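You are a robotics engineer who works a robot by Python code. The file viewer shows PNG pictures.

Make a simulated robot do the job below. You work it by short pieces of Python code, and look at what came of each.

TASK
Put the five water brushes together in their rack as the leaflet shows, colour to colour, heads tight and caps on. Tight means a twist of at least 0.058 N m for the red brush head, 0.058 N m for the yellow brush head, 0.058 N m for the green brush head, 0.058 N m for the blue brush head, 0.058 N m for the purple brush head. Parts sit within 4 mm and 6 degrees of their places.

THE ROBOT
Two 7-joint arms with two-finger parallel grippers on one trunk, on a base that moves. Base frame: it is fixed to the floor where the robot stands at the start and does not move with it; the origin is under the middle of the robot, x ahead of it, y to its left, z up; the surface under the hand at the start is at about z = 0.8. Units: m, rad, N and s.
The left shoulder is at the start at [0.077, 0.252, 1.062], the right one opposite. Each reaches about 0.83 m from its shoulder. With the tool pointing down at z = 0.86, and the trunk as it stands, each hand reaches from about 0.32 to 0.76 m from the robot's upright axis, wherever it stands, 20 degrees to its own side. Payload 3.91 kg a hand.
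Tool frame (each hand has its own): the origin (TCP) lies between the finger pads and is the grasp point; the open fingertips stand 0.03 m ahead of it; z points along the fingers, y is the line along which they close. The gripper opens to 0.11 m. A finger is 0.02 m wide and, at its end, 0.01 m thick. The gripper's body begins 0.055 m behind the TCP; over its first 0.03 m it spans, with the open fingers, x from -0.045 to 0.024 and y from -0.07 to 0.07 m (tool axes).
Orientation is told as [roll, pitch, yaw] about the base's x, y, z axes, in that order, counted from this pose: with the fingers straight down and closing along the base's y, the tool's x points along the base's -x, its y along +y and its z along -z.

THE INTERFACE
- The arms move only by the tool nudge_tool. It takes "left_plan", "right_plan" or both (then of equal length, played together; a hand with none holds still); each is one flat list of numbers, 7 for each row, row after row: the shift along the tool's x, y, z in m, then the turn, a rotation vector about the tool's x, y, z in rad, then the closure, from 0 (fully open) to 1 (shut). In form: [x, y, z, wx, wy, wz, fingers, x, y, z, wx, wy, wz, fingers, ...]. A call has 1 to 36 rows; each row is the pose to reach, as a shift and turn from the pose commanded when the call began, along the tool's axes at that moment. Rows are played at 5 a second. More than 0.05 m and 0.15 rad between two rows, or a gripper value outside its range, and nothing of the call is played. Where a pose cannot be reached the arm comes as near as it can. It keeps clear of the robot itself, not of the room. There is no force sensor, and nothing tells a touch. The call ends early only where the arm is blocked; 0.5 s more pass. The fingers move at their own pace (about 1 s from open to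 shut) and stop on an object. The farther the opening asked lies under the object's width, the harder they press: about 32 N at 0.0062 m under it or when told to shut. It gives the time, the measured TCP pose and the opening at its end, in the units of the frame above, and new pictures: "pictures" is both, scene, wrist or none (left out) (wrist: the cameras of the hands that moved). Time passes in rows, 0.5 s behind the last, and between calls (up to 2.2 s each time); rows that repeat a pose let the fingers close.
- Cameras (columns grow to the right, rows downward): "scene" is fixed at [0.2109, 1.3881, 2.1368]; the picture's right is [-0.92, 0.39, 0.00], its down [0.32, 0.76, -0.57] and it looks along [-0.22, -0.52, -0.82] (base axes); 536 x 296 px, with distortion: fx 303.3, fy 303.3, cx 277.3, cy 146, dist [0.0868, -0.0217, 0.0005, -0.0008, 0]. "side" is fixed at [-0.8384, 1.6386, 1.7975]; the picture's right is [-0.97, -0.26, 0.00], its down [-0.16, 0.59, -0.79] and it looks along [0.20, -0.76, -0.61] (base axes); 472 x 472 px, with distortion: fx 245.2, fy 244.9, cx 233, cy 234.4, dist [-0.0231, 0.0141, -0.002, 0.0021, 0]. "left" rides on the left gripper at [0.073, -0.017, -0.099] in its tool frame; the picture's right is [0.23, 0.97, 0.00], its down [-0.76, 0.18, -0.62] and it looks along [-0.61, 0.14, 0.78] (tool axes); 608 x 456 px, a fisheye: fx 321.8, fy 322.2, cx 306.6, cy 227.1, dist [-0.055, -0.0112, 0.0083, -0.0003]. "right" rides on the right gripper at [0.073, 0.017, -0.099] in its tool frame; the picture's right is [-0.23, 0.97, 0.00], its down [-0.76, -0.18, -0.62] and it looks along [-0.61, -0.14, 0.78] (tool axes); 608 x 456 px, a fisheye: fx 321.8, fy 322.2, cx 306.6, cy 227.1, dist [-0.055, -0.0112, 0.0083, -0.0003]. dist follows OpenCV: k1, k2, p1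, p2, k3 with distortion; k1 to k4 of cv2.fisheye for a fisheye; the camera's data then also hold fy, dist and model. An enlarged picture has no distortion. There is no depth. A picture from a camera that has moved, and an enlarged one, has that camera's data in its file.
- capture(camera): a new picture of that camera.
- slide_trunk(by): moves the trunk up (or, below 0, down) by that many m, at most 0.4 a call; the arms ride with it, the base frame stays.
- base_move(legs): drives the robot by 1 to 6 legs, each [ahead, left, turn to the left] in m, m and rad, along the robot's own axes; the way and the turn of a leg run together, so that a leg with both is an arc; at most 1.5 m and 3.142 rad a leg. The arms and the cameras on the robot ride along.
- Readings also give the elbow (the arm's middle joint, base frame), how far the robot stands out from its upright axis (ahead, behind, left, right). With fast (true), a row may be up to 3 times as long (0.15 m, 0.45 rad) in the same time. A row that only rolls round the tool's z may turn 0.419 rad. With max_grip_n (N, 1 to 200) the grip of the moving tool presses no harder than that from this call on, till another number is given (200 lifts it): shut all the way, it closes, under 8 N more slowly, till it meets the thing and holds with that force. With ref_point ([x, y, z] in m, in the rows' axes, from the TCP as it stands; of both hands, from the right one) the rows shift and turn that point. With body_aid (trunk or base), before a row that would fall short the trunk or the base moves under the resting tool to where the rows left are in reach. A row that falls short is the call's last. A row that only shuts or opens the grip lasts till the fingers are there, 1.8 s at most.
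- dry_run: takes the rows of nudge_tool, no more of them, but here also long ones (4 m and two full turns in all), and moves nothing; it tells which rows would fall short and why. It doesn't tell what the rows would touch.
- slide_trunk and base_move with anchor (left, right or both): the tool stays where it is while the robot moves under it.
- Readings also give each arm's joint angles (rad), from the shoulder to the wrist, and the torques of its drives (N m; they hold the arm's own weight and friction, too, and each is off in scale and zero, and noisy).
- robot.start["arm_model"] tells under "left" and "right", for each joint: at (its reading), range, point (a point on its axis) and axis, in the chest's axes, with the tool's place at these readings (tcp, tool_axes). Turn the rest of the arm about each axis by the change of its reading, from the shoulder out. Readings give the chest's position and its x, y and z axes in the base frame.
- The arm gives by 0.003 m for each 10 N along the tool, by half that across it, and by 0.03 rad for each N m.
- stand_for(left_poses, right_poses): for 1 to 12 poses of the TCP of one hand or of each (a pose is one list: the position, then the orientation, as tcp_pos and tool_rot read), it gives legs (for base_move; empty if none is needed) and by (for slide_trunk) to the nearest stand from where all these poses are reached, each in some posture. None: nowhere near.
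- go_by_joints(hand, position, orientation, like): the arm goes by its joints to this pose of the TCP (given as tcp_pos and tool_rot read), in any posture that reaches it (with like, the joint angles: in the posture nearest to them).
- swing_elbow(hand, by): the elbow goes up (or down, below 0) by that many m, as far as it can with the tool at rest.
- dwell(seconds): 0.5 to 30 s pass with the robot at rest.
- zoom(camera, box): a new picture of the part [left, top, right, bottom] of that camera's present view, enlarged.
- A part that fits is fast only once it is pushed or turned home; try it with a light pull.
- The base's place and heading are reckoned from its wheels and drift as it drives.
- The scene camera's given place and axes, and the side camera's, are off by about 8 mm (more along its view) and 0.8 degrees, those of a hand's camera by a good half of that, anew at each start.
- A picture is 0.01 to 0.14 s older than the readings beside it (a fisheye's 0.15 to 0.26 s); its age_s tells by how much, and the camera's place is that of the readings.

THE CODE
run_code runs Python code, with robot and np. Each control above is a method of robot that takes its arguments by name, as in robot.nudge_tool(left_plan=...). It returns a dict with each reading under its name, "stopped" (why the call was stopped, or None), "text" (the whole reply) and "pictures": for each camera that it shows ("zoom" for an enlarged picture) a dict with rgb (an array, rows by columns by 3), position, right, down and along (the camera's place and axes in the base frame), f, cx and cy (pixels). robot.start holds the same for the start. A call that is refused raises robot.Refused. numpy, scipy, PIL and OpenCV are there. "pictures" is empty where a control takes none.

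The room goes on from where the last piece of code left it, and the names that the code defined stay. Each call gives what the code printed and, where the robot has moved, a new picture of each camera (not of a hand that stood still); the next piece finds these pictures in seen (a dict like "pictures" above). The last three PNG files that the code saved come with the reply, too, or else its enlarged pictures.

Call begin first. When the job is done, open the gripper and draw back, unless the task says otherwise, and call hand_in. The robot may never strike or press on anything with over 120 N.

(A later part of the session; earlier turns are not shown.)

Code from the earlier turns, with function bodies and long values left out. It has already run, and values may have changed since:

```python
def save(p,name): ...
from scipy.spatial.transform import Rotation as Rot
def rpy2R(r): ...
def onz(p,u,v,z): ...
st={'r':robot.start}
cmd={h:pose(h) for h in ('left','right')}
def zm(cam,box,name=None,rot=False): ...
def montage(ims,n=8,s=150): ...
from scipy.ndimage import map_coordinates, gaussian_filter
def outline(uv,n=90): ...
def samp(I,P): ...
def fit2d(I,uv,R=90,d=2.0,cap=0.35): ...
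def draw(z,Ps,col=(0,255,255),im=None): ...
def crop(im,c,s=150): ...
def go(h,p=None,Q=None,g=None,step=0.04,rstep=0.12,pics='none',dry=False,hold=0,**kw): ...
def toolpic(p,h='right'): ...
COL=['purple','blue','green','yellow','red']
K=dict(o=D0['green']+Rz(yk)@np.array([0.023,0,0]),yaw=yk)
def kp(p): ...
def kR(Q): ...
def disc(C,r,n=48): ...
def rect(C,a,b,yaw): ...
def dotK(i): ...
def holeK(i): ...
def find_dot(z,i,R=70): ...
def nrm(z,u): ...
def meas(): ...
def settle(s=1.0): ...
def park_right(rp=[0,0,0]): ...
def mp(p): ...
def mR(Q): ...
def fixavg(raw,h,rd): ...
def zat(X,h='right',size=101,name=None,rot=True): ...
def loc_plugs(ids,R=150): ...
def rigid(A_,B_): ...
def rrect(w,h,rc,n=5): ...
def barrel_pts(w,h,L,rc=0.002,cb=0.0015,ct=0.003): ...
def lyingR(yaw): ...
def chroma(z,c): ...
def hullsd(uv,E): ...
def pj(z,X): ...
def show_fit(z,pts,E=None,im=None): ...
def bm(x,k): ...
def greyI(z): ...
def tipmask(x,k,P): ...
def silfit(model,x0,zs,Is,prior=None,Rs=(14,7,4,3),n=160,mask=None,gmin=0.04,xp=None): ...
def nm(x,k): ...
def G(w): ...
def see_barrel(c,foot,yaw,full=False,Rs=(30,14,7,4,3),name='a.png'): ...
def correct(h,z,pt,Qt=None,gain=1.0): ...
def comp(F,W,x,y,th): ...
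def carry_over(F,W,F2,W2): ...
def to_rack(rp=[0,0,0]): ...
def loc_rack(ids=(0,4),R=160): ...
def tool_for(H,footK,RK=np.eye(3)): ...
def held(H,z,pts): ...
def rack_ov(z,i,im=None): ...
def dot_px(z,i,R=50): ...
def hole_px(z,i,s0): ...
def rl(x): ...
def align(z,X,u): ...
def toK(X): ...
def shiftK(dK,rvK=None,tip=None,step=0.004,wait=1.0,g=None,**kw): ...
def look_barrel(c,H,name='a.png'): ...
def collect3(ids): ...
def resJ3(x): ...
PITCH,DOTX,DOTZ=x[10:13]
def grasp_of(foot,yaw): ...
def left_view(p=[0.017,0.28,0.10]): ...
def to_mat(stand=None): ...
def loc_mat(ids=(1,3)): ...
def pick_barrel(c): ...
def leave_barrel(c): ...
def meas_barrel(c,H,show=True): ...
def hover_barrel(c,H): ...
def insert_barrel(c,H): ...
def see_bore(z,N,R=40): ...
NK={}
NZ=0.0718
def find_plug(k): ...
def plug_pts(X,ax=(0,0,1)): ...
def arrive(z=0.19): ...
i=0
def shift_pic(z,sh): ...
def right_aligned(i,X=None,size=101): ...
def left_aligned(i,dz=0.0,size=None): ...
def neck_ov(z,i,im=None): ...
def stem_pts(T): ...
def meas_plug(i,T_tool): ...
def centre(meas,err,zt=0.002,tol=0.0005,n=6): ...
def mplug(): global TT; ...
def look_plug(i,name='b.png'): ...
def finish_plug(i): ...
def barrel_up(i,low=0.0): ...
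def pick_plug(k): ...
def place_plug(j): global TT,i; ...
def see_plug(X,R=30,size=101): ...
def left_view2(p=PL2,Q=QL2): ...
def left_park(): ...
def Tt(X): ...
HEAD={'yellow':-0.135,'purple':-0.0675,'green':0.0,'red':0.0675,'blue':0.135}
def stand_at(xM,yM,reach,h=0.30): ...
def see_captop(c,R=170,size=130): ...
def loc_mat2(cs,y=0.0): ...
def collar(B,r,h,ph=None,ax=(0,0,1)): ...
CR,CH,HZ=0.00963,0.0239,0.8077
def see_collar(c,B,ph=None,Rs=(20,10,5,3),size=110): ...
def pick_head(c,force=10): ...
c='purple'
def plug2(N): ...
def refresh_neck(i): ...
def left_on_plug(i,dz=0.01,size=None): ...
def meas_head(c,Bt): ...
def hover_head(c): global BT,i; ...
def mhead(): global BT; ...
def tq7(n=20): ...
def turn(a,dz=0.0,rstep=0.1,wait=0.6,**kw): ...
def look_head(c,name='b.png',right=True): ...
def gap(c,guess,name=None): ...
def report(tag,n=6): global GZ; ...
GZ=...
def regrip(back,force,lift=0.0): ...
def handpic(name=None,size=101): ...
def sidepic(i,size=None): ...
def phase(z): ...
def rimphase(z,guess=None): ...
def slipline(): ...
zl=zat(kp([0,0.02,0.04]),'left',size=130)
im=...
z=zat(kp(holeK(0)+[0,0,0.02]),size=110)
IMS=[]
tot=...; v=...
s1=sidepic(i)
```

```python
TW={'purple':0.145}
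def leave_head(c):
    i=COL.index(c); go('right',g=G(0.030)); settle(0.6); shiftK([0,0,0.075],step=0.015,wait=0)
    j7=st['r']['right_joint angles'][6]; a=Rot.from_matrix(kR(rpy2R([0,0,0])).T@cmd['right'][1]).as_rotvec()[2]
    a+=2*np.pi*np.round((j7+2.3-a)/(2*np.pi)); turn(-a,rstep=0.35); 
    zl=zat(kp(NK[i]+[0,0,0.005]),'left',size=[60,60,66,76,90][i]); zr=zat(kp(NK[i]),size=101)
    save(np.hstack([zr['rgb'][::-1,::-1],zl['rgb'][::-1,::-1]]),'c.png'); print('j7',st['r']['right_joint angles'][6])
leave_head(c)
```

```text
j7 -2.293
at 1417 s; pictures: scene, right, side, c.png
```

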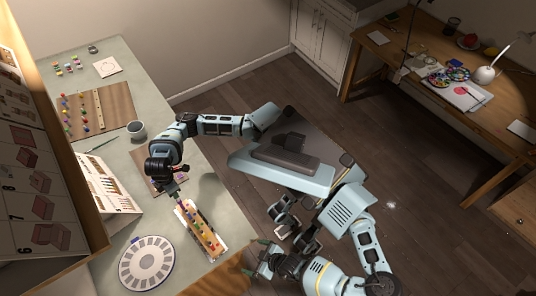

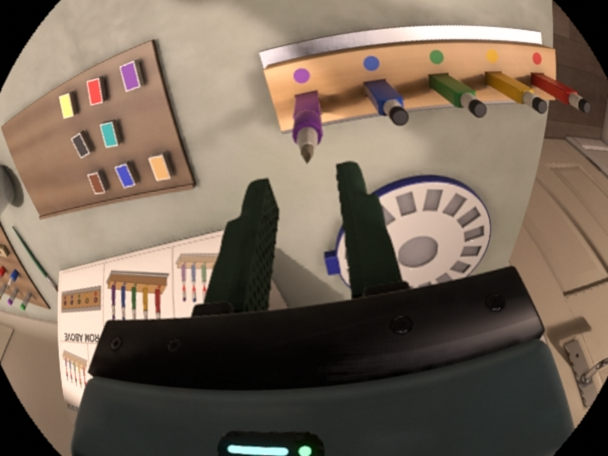

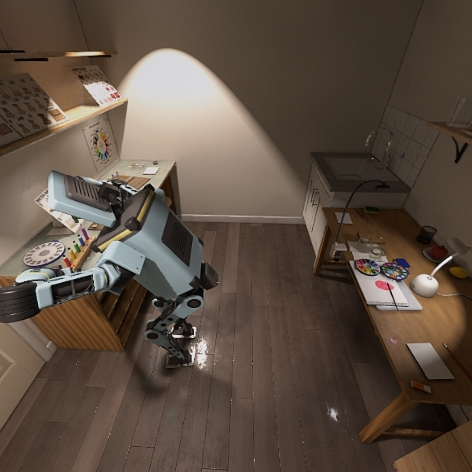

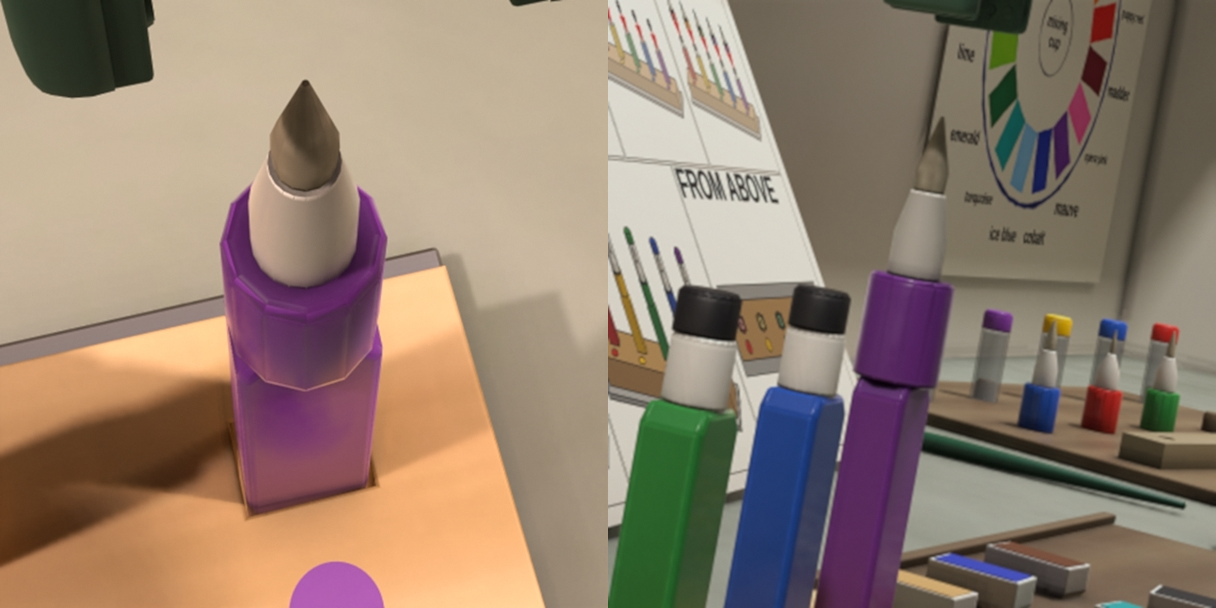

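```python
c='blue'; to_mat(stand_at(0.075,HEAD[c],0.585)); loc_mat2(('yellow','green'),0.07); HH=pick_head(c)
```

```text
stand [0.046 0.146 0.   ]
base [-0.023   0.1701  0.153 ] t 1430.3
cap yellow [-12.4  -7.4   0. ] 0.89 0.1
cap green [-11.3  -7.2   0. ] 0.83 -2.3
mat shift [-12.3  -6.1] -0.45
blue collar seen [-0.1  1.   0. ] phase 24.2 fit 0.83 0.82
yaw -14.190918465715622
blue collar seen [-0.9  0.1  0. ] phase 23.6 fit 1.16 0.72
  to go [-0.54  0.88 -7.67]
blue collar seen [ 1.1 -0.1  0. ] phase 25.3 fit 1.25 0.73
  to go [-0.39 -0.04 -1.47]
blue collar seen [-0.3 -0.7  0. ] phase 24.7 fit 1.22 0.73
  to go [ 0.38 -0.5  -0.42]
w 0.0186 0.0186 {'t': array([-0.0005, -0.0002,  0.0379])}
at 1452 s; pictures: scene, right, left, side, a.png, b.png
```

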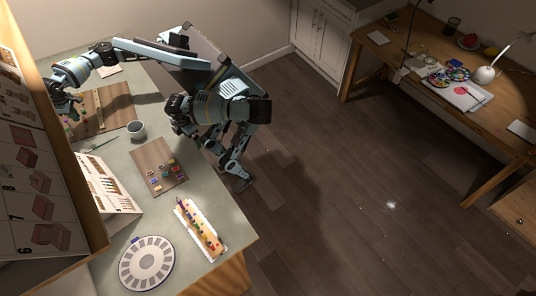

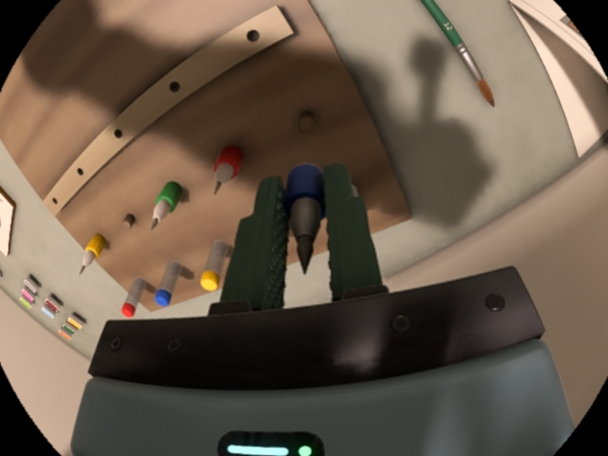

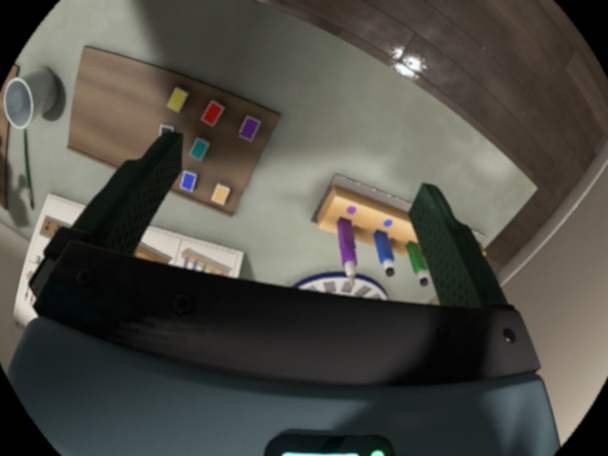

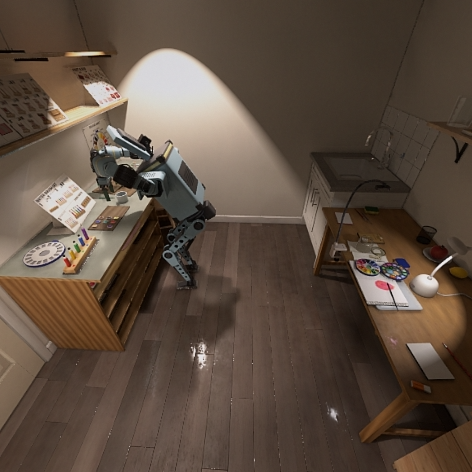

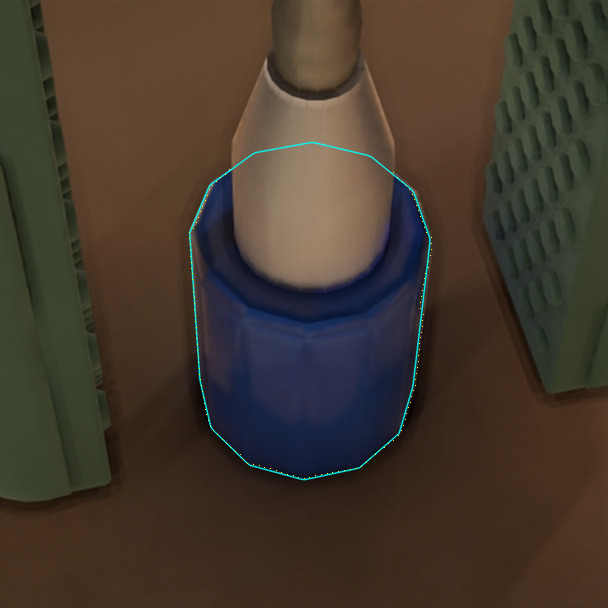

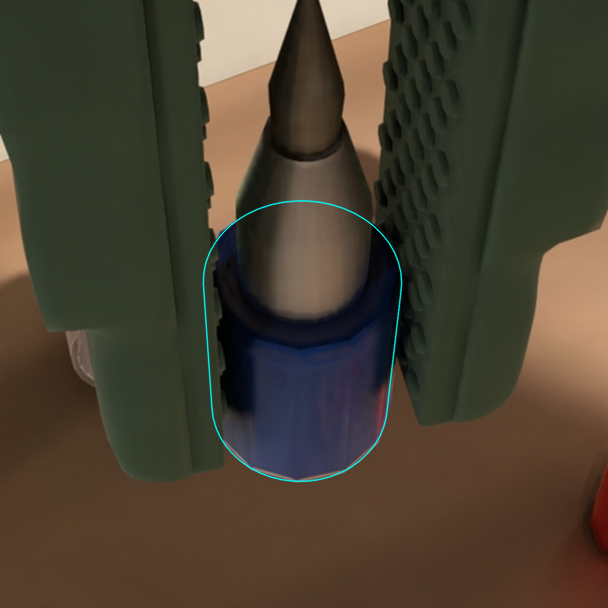

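```python
def cmdrim(): return toK(cmd['right'][0])[2]-BT[2]-NZ
def seat_head(c):
    global GZ,IMS
    err=hover_head(c); assert np.abs(err[:2]).max()<0.004 and err[2]>0.003
    err=centre(mhead,err,zt=0.0025,tol=0.0006,n=5)
    F,Fc=look_head(c); d0=(F-Fc)[2]
    shiftK([0,0,-0.007],step=0.0015); F,Fc=look_head(c); assert (F-Fc)[2]-d0<0.0025,'on the plug'
    IMS=[]; GZ=F[2]
    for k in range(9):
        lag=GZ-cmdrim()-d0
        if GZ<-0.0075 and lag>0.0015: break
        turn(np.radians(10 if lag<0.002 else 20),-0.003 if lag<0.002 else (-0.0005 if lag<0.003 else 0),rstep=0.06,wait=1.0)
        g0=min(GZ,max(cmdrim()+d0,GZ-0.002)); GZ=g0; report('seat',1)
    save(montage(IMS,5,300),'b.png'); assert GZ<-0.0075
    return d0
d0=seat_head(c)
```

```text
base [-0.1528  0.8797  0.141 ] t 1461.7
dot 0 1.0 6.84 [ 5.7 -4.1  0. ]
dot 4 0.99 6.78 [ 6.8 -3.4  0. ]
rack [0.381  0.7891 0.8389] 9.18 0.25
plug top moved [0.21 0.43 0.  ] 0.99 -1.4
rim-plugtop mm [0.96 0.22 7.51] left corr [0.36 1.88] fit 0.32 81
rim-plugtop mm [-0.09 -0.12  3.03] left corr [0.28 0.78] fit 0.28 81
rim-necktop [-0.23 -0.12 10.64] commanded [-0.1  -0.22 11.32] [14.14, -2.07, 7.95, -0.69, 0.23, 0.25, 0.05] 0.0186
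rim-necktop [-0.14  0.19  4.02] commanded [-0.1  -0.22  4.32] [14.2, -1.2, 7.7, -0.58, 0.15, 0.38, -0.01] 0.0186
seat rim [-0.71  0.63] fit 0.63 tcp rim 1.0 cmd rim 1.3 j1 13.96 twist -0.01 w 0.0186 j7 -1.993
seat rim [ 0.1  -0.19] fit 0.68 tcp rim 0.2 cmd rim -1.7 j1 12.94 twist 0.02 w 0.0186 j7 -1.81
seat rim [ 0.63 -2.03] fit 0.68 tcp rim -2.6 cmd rim -2.2 j1 14.31 twist -0.02 w 0.0186 j7 -1.464
seat rim [ 0.33 -5.09] fit 0.62 tcp rim -5.3 cmd rim -5.2 j1 14.22 twist -0.07 w 0.0186 j7 -1.29
seat rim [ 0.56 -8.39] fit 0.54 tcp rim -7.7 cmd rim -8.2 j1 14.38 twist 0.02 w 0.0183 j7 -1.115
seat rim [ 0.46 -8.45] fit 0.8 tcp rim -8.0 cmd rim -11.2 j1 12.31 twist 0.08 w 0.0183 j7 -0.937
at 1492 s; pictures: scene, right, left, side, c.png, a.png, b.png
```

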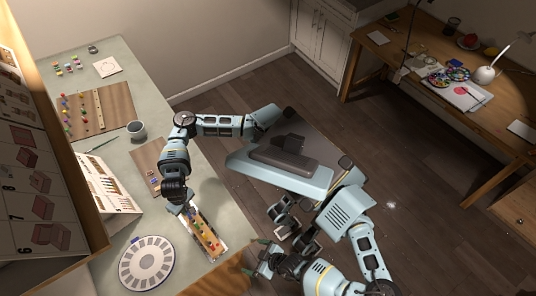

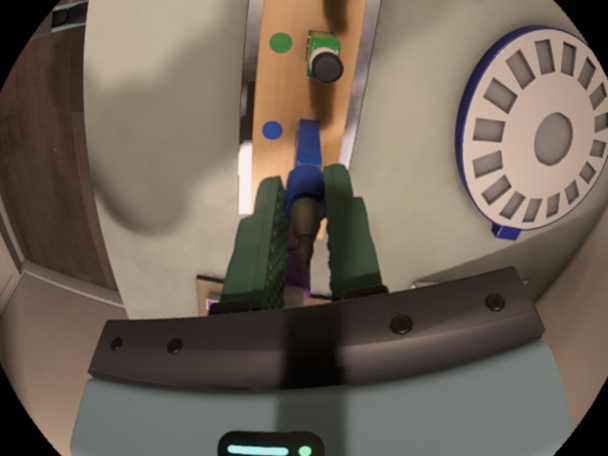

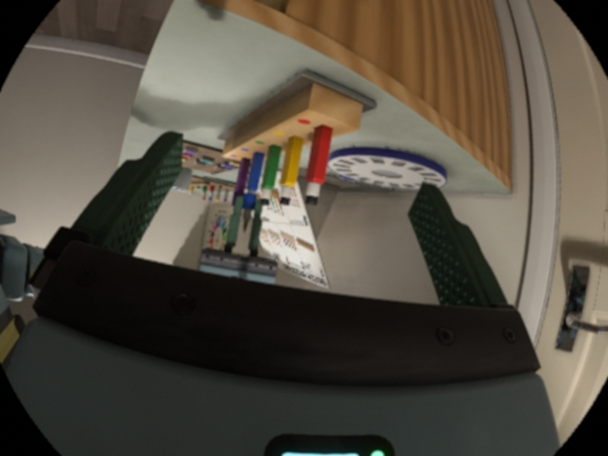

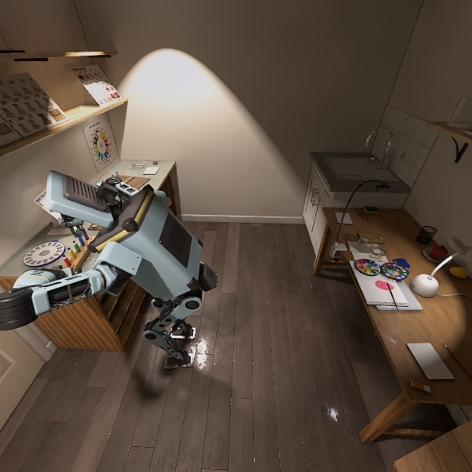

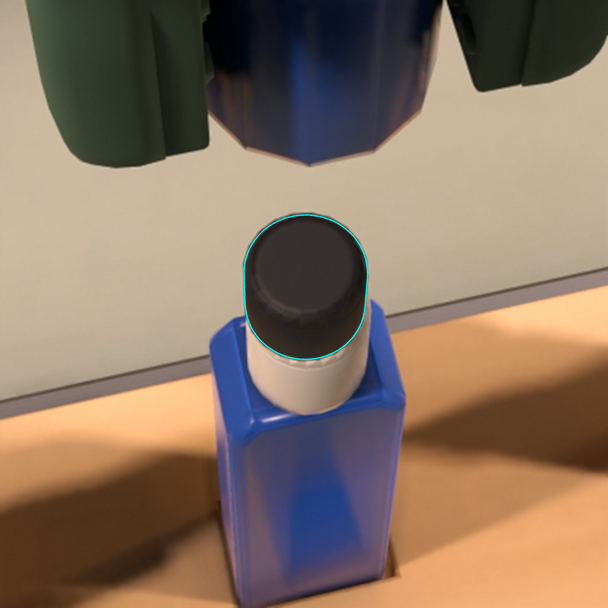

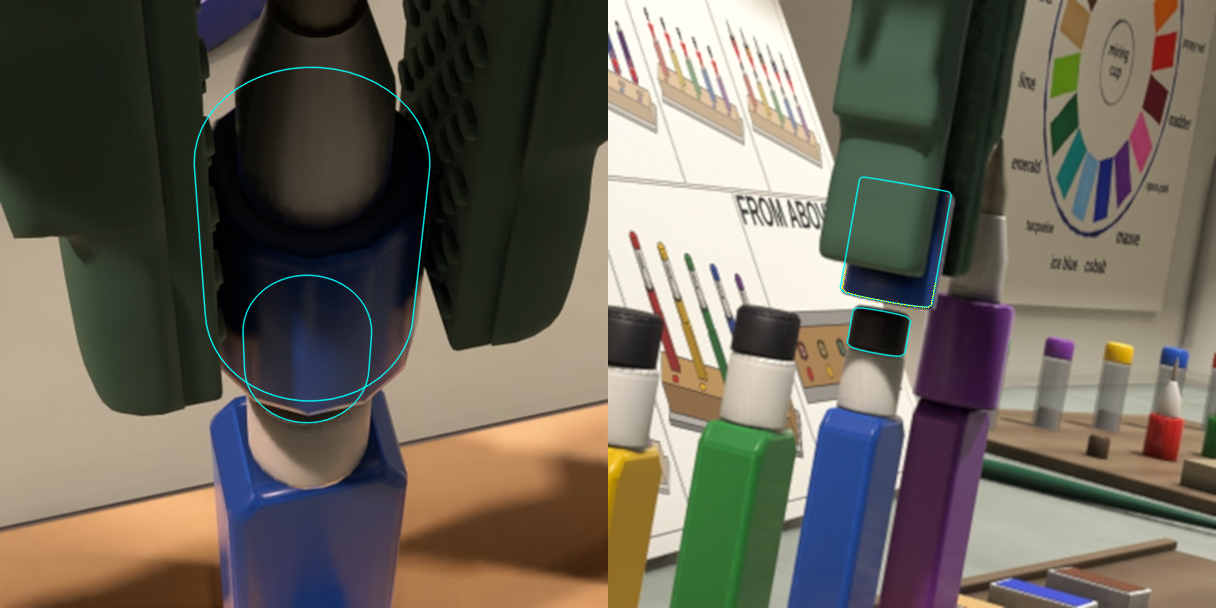

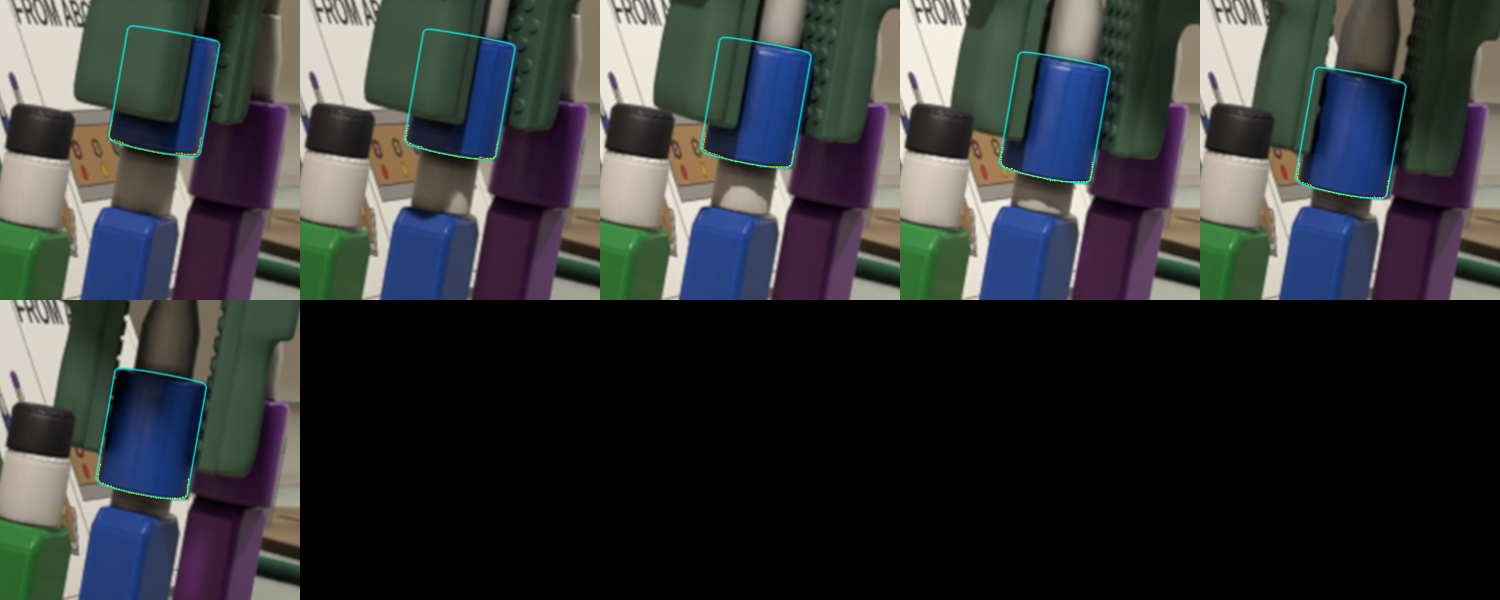

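```python
LEAD=0.0014/(2*np.pi)
def j7(): return st['r']['right_joint angles'][6]
def run_down(c):
    global tot,IMS
    IMS=[]; tot=0; first=True; g0=GZ
    for stroke in range(6):
        ph0=slipline()[0]
        while j7()<2.65-np.radians(25):
            a=min(np.radians(50),2.72-j7()); turn(a,-LEAD*a,rstep=0.12); tot+=np.degrees(a); v=tq7(4)
            if v.mean()>0.03: v=np.r_[v,tq7(10)]
            ph=slipline()[0] if (tot>800 or v.mean()>0.035) else ph0; slip=(ph0-ph+15)%30-15
            print(round(tot),round(v.mean(),3),len(v),'slip',slip,'j1',st['r']['right_joint torques'][0],end=' | ')
            if v.mean()>0.04 or abs(slip)>4: print(); return
        if first: report('after first stroke',1); assert GZ<g0-0.0003,'no thread'
        back=np.radians(30)*np.floor((j7()+2.62)/np.radians(30)); regrip(back,7,0.0025 if first else 0.0); first=False
    raise Exception('never tight')
def tighten(c):
    global tot,IMS
    IMS=[]
    if j7()>1.3: regrip(np.radians(180),20)
    else: go('right',g=1.0,max_grip_n=20); settle(0.6)
    ph0=slipline()[0]; t=0
    for k in range(16):
        if j7()>2.7: regrip(np.radians(180),20); ph0=slipline()[0]
        a=12 if t<0.045 else 7
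        turn(np.radians(a),0,rstep=np.radians(1.0),wait=0.5); tot+=a; v=tq7(8); t=v.mean()
        if t>0.07: v=np.r_[v,tq7(17)]; t=v.mean()
        ph=slipline()[0]; print(round(tot),round(t,3),len(v),'slip',(ph0-ph+15)%30-15,end=' | '); ph0=ph
        if t>0.095: TW[c]=round(t,3); print(); return
    raise Exception('not tight')
run_down(c)
```

```text
50 0.025 4 slip 0.0 j1 12.94 | 100 0.029 14 slip 0.0 j1 12.57 | 150 -0.012 4 slip 0.0 j1 12.6 | 200 0.025 4 slip 0.0 j1 12.44 | after first stroke rim [-0.27 -9.24] fit 0.61 tcp rim -10.5 cmd rim -12.0 j1 12.41 twist 0.0 w 0.0183 j7 2.555
regrip w 0.0186 j7 -2.154
250 -0.038 4 slip 0.0 j1 14.29 | 300 0.023 4 slip 0.0 j1 14.38 | 350 0.001 14 slip 0.0 j1 15.01 | 400 -0.01 4 slip 0.0 j1 14.42 | 450 0.002 4 slip 0.0 j1 14.86 | 480 0.015 4 slip 0.0 j1 14.92 | regrip w 0.0188 j7 -2.515
530 0.028 4 slip 0.0 j1 14.7 | 580 0.01 14 slip 0.0 j1 14.51 | 630 0.018 4 slip 0.0 j1 15.4 | 680 -0.038 4 slip 0.0 j1 14.54 | 730 0.01 4 slip 0.0 j1 13.82 | 780 -0.003 4 slip 0.0 j1 13.78 | regrip w 0.0191 j7 -2.515
830 0.018 4 slip 1.5 j1 13.87 | 880 0.012 4 slip 0.5 j1 14.77 | 930 0.022 4 slip 1.0 j1 14.52 | 980 0.01 4 slip 1.0 j1 13.88 | 1030 0.036 14 slip 1.5 j1 14.58 | 1080 0.01 4 slip 0.5 j1 14.58 | regrip w 0.0188 j7 -2.512
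1130 0.064 14 slip 11.5 j1 14.45 |
at 1654 s; pictures: scene, right, side, 2517_zoom.png, 2524_zoom.png, 2541_zoom.png
```

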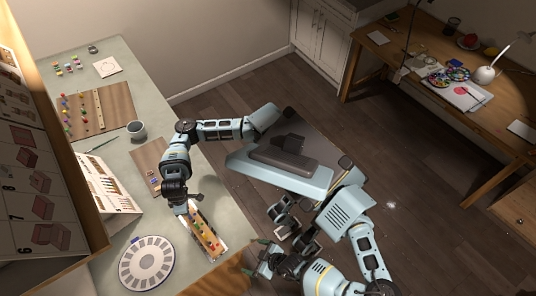

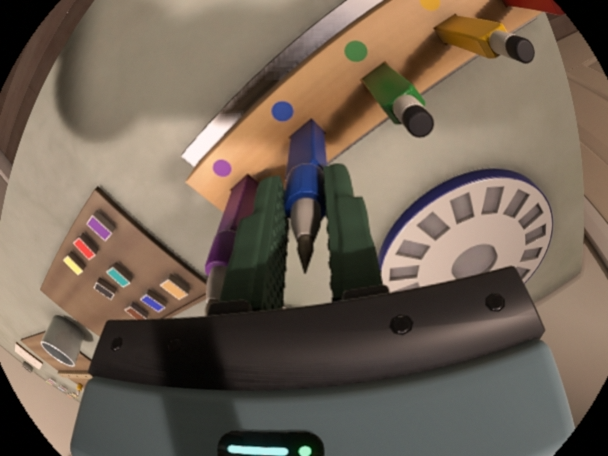

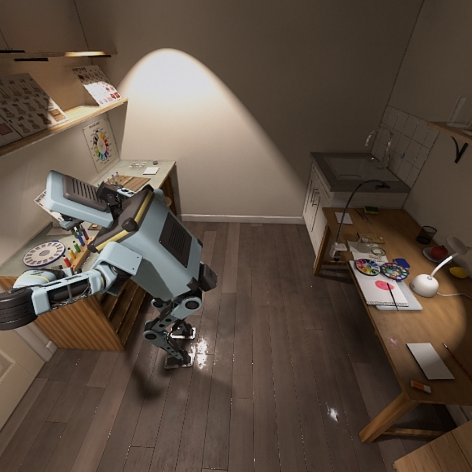

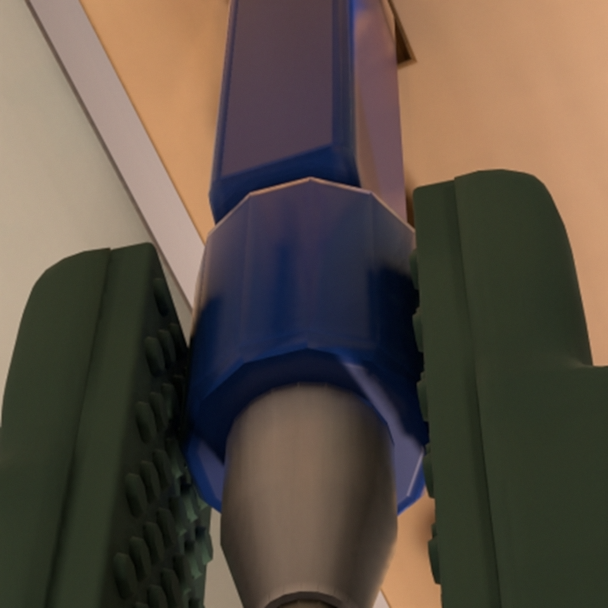

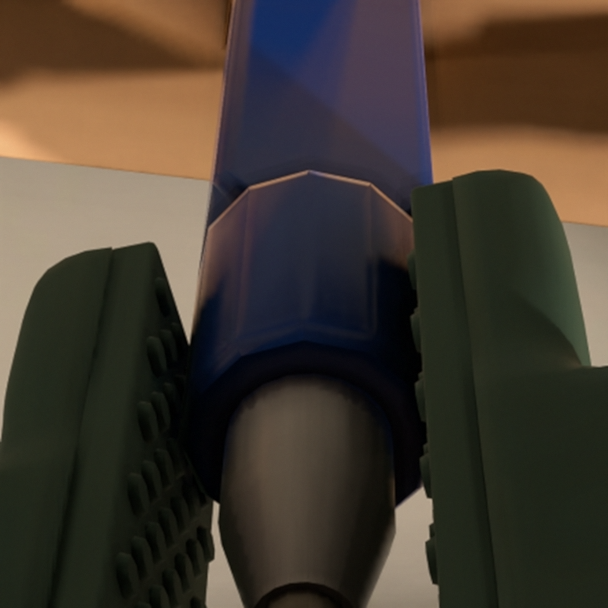

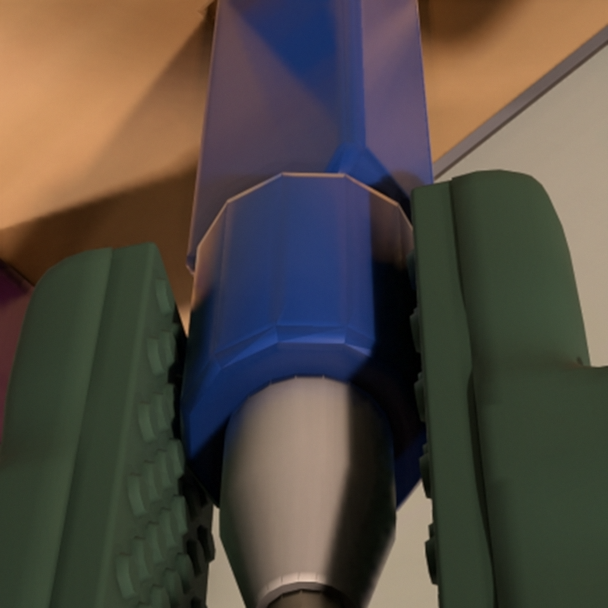

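```python
tighten(c); leave_head(c); print(TW)
```

```text
1142 0.039 8 slip 0.0 | 1154 0.054 8 slip 1.0 | 1161 0.061 25 slip -0.5 | 1168 0.083 25 slip 0.5 | 1175 0.059 8 slip 0.5 | 1182 0.142 25 slip 4.0 | 
j7 -2.152
{'purple': 0.145, 'blue': np.float64(0.142)}
at 1726 s; pictures: scene, right, side, c.png
```

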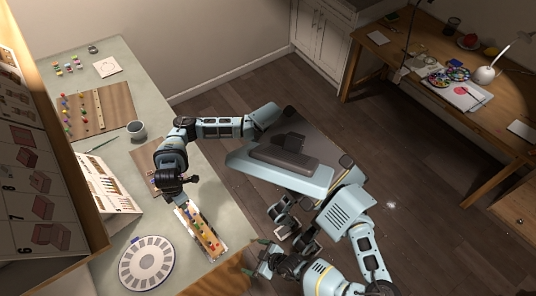

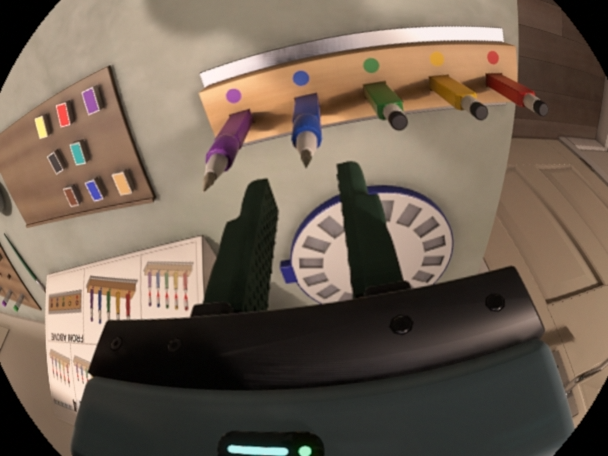

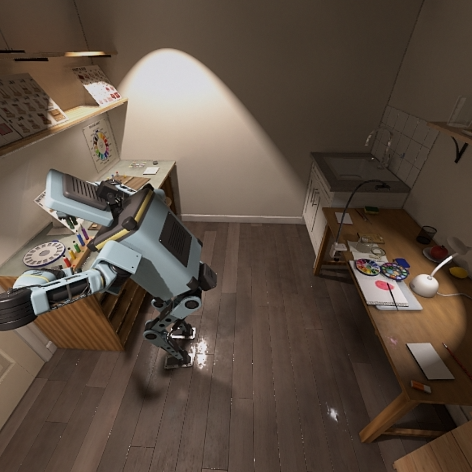

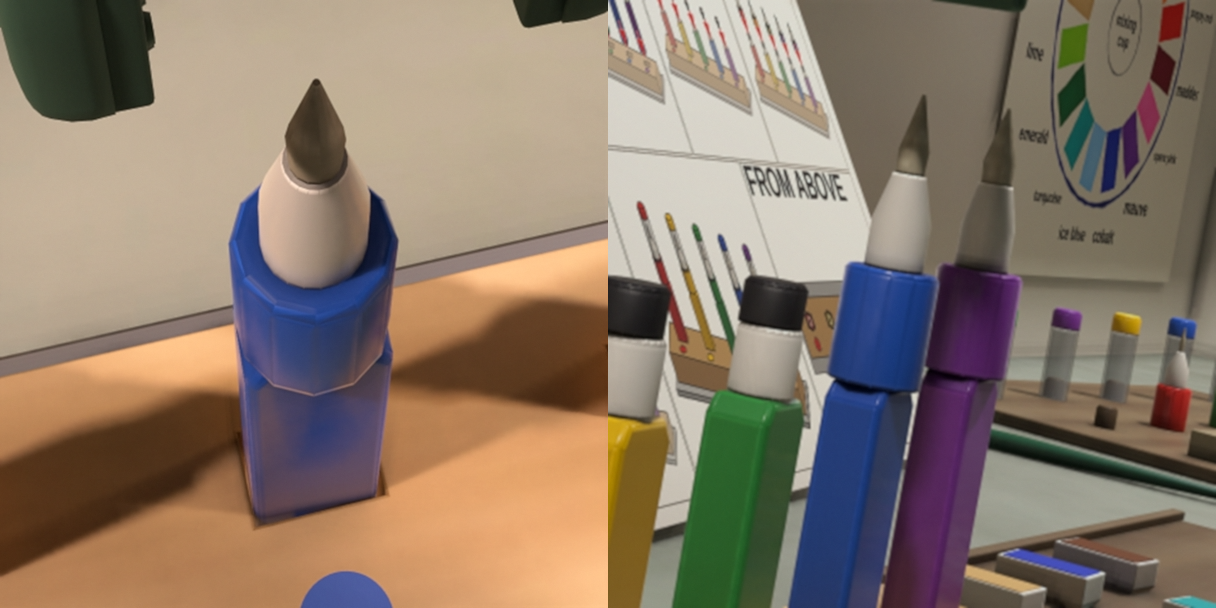

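```python
import inspect
def see_collar(c,B,ph=None,size=110):
    z=zat(B+[0,0,0.015],size=size); I=chroma(z,c)
    s,scl,sc,P=fit2d(I,pj(z,collar(B,CR-0.0002,CH)),R=70 if ph is None else 40,cap=0.25); B1=onz(z,*(pj(z,B)[0]+s),B[2])
    mod=lambda x,k: collar(np.r_[x[:2],B[2]],CR,CH,x[2]*20); best=None
    for p0 in ((0,0.17,0.35) if ph is None else (ph,)):
        x,e,Es=silfit(mod,np.r_[B1[:2],p0/20],[z],[I],Rs=(7,4,3),gmin=0.05)
        if best is None or e<best[0]: best=(e,x,Es)
    e,x,Es=best; Bn=np.r_[x[:2],B[2]]; save(show_fit(z,mod(x,0),Es[0])[::-1,::-1].copy(),'a.png')
    print(c,'collar seen',((Bn-B)*1000).round(1),'phase',round(np.degrees(x[2]*20)%30,1),'fit',round(e,2),round(sc,2)); assert e<2.0 and np.abs(Bn-B).max()<0.004
    return Bn,x[2]*20,z
c='green'; to_mat(stand_at(0.075,HEAD[c],0.58)); loc_mat2(('blue','purple'),0.0); HH=pick_head(c)
```

```text
stand [0.028 0.013 0.   ]
base [-0.0448  0.0207  0.141 ] t 1739.4
cap blue [-7.9 -6.9  0. ] 0.87 -3.1
cap purple [-6.8 -6.9  0. ] 0.84 -4.1
mat shift [-7.2 -5.6] -0.49
green collar seen [ 1.2 -0.2  0. ] phase 23.1 fit 0.72 0.74
yaw -14.503542974545423
green collar seen [-1.2  0.5  0. ] phase 23.8 fit 1.33 0.6
  to go [-0.06  0.48 -7.41]
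green collar seen [-0.6 -0.6  0. ] phase 23.8 fit 1.13 0.61
  to go [-0.83 -0.09  0.13]
green collar seen [1.2 0.5 0. ] phase 23.6 fit 1.01 0.6
  to go [ 0.98  0.04 -0.7 ]
green collar seen [-1.8  0.8  0. ] phase 23.3 fit 0.99 0.6
  to go [-0.47  0.79  1.86]
green collar seen [ 0.6 -0.4  0. ] phase 24.0 fit 1.11 0.6
  to go [0.4  0.23 0.68]
w 0.0184 0.0184 {'t': array([-0.0003,  0.0003,  0.0368])}
at 1763 s; pictures: scene, right, left, side, a.png, b.png
```

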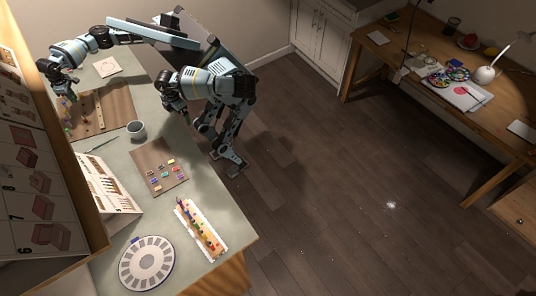

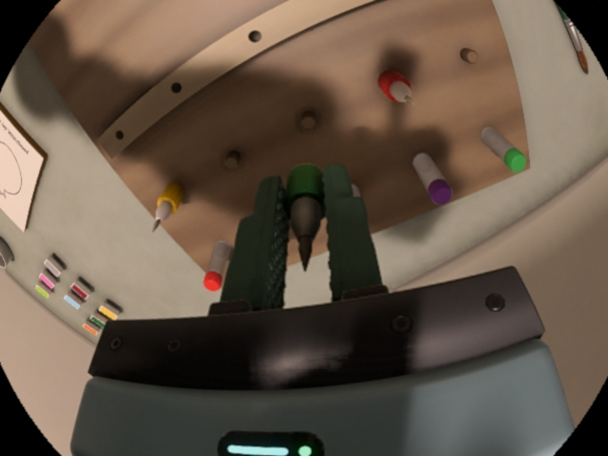

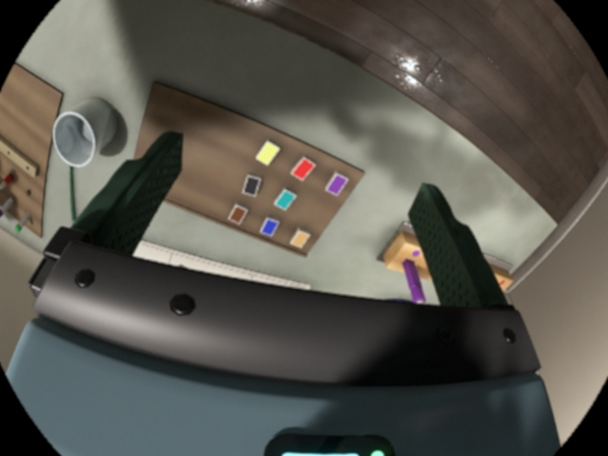

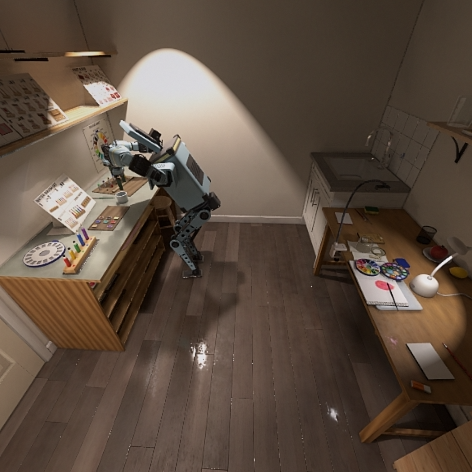

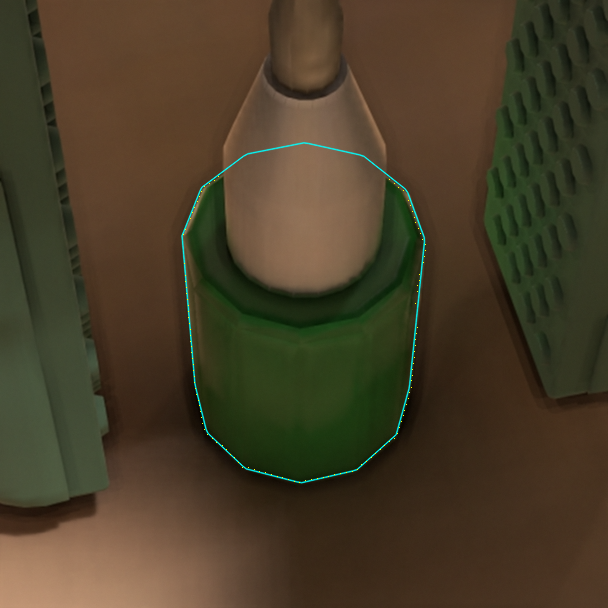

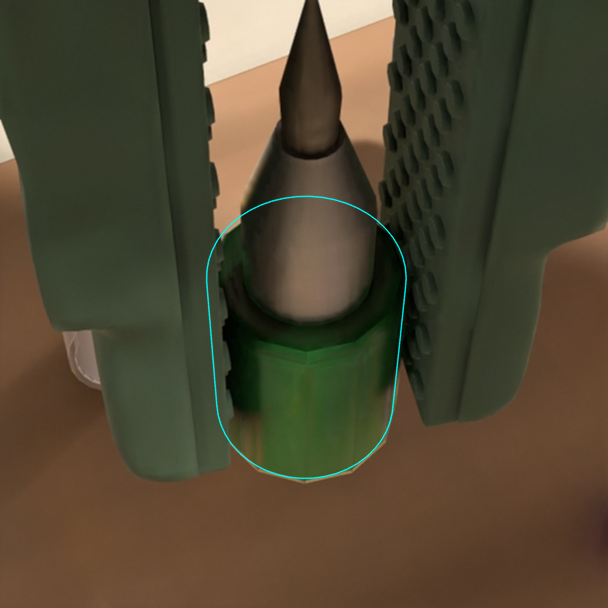

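```python
d0=seat_head(c)
```

```text
base [-0.1502  0.8849  0.147 ] t 1773.8
dot 0 1.0 6.83 [7.2 2.  0. ]
dot 4 1.0 6.76 [8.6 2.1 0. ]
rack [0.39   0.7871 0.8389] 8.36 0.05
plug top moved [0.13 0.02 0.  ] 0.99 -0.7
rim-plugtop mm [-0.22 -1.63  7.52] left corr [-0.09  0.45] fit 0.32 81
rim-plugtop mm [-0.05  0.26  2.49] left corr [ 0.17 -0.69] fit 0.25 81
rim-necktop [-0.13  0.26 10.83] commanded [0.56 1.63 9.87] [15.22, -0.59, 7.85, -0.79, 0.09, 0.29, 0.07] 0.0184
rim-necktop [-0.01  0.31  3.92] commanded [0.56 1.63 2.87] [14.73, -0.56, 8.64, -1.0, 0.19, 0.27, 0.15] 0.0184
seat rim [1.   0.48] fit 0.67 tcp rim 1.3 cmd rim -0.1 j1 14.5 twist 0.05 w 0.0184 j7 -1.881
seat rim [ 0.72 -1.82] fit 0.52 tcp rim -1.5 cmd rim -3.1 j1 14.87 twist -0.07 w 0.0184 j7 -1.705
seat rim [ 0.77 -5.42] fit 0.59 tcp rim -6.4 cmd rim -6.1 j1 15.41 twist 0.03 w 0.0184 j7 -1.529
seat rim [ 0.31 -8.14] fit 0.6 tcp rim -8.0 cmd rim -9.1 j1 15.1 twist 0.01 w 0.0184 j7 -1.358
seat rim [-0.1  -8.18] fit 0.43 tcp rim -8.3 cmd rim -12.1 j1 12.87 twist -0.01 w 0.0184 j7 -1.182
at 1801 s; pictures: scene, right, left, side, c.png, a.png, b.png
```

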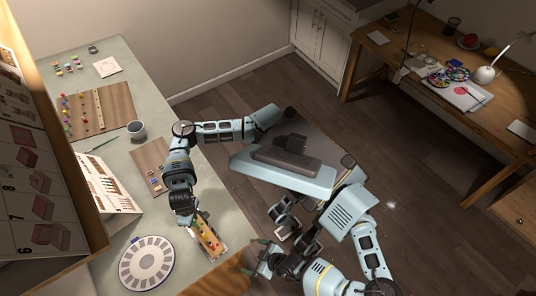

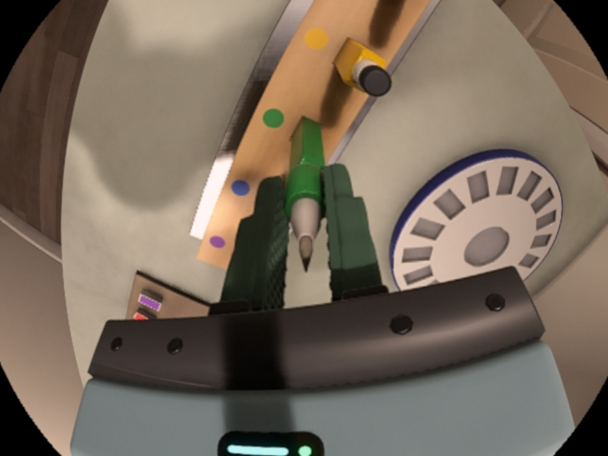

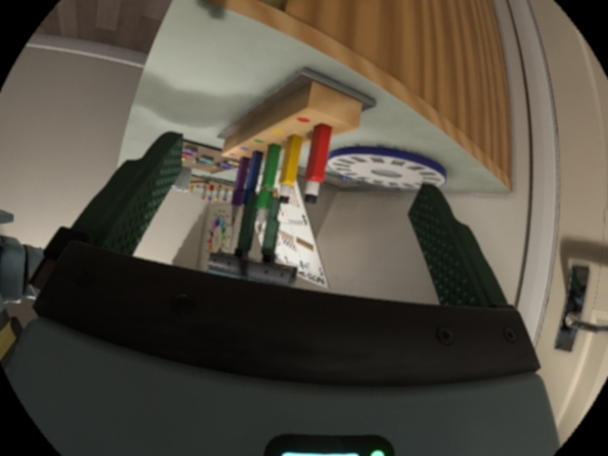

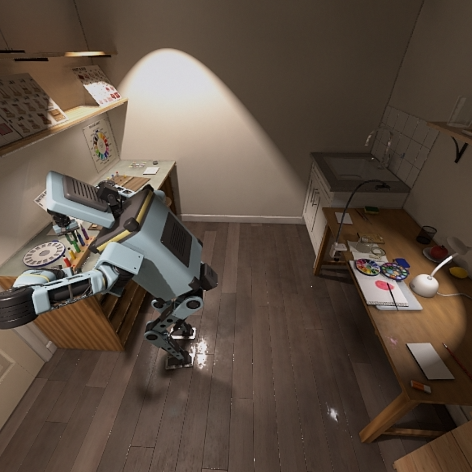

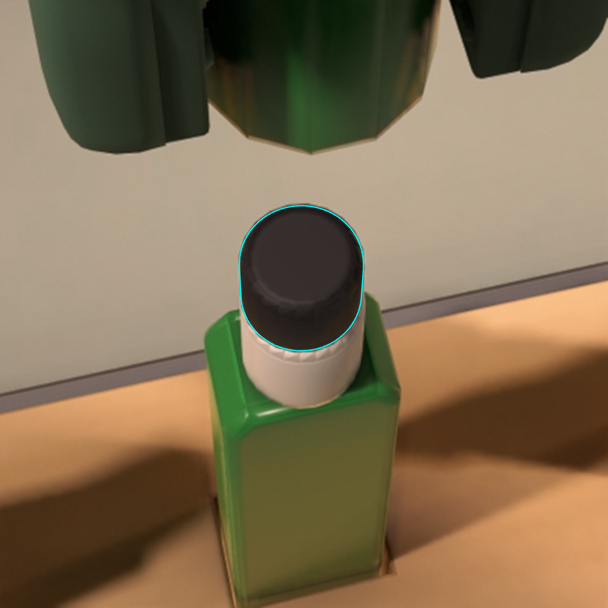

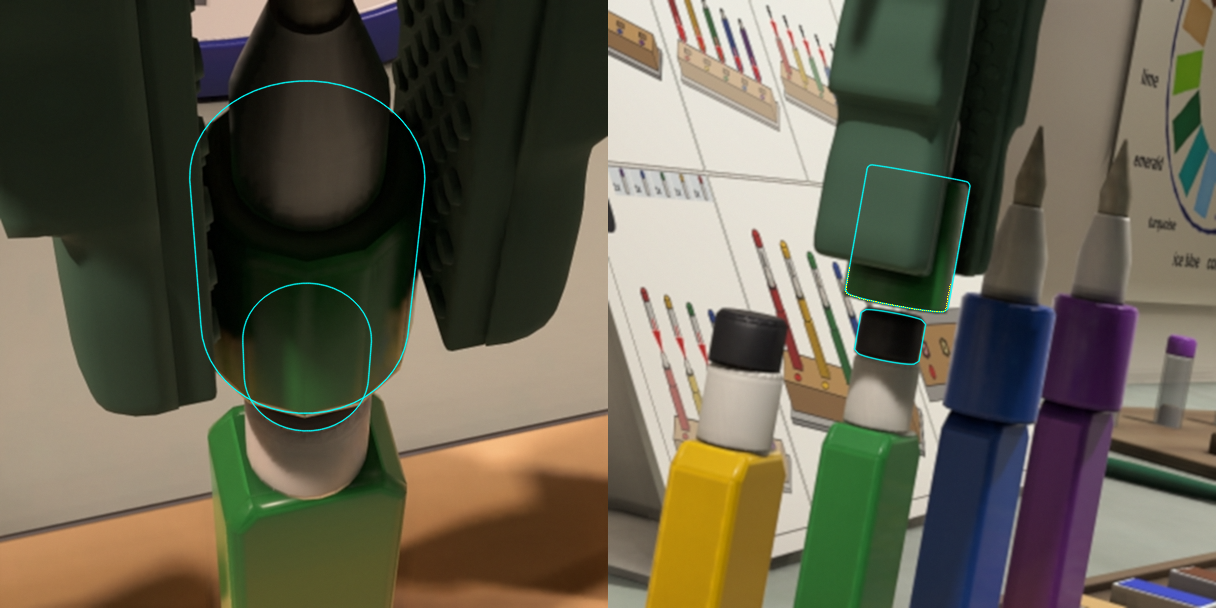

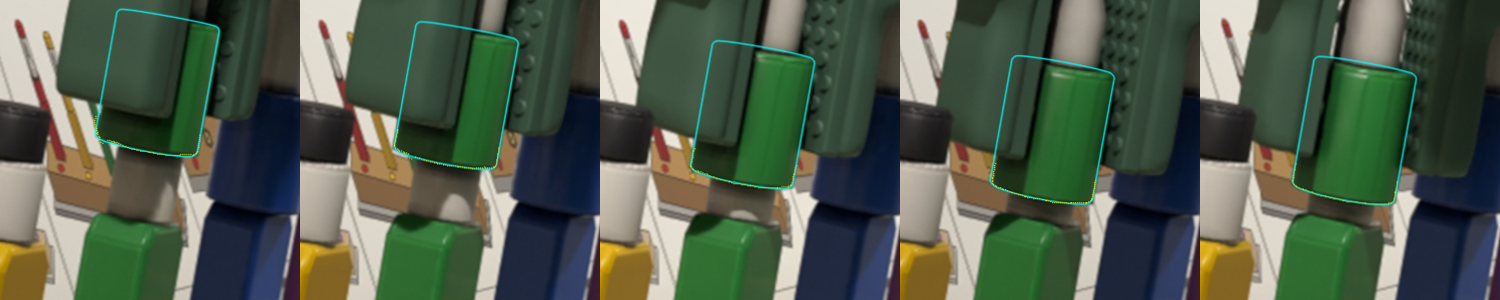

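```python
run_down(c)
```

```text
50 -0.023 4 slip 0.0 j1 12.56 | 100 -0.0 4 slip 0.0 j1 12.51 | 150 0.027 4 slip 0.0 j1 13.45 | 200 -0.008 4 slip 0.0 j1 13.05 | after first stroke rim [ 0.22 -9.01] fit 0.56 tcp rim -9.0 cmd rim -12.9 j1 12.87 twist -0.07 w 0.0184 j7 2.318
regrip w 0.0192 j7 -2.393
250 0.015 4 slip 0.0 j1 14.88 | 300 -0.002 4 slip 0.0 j1 15.12 | 350 -0.007 4 slip 0.0 j1 14.55 | 400 0.0 4 slip 0.0 j1 14.88 | 450 0.015 4 slip 0.0 j1 14.81 | 493 0.025 4 slip 0.0 j1 14.26 | regrip w 0.0189 j7 -2.51
543 0.005 4 slip 0.0 j1 14.92 | 593 0.044 14 slip -4.5 j1 13.98 |
at 1877 s; pictures: scene, right, side, 2796_zoom.png, 2839_zoom.png, 2862_zoom.png
```

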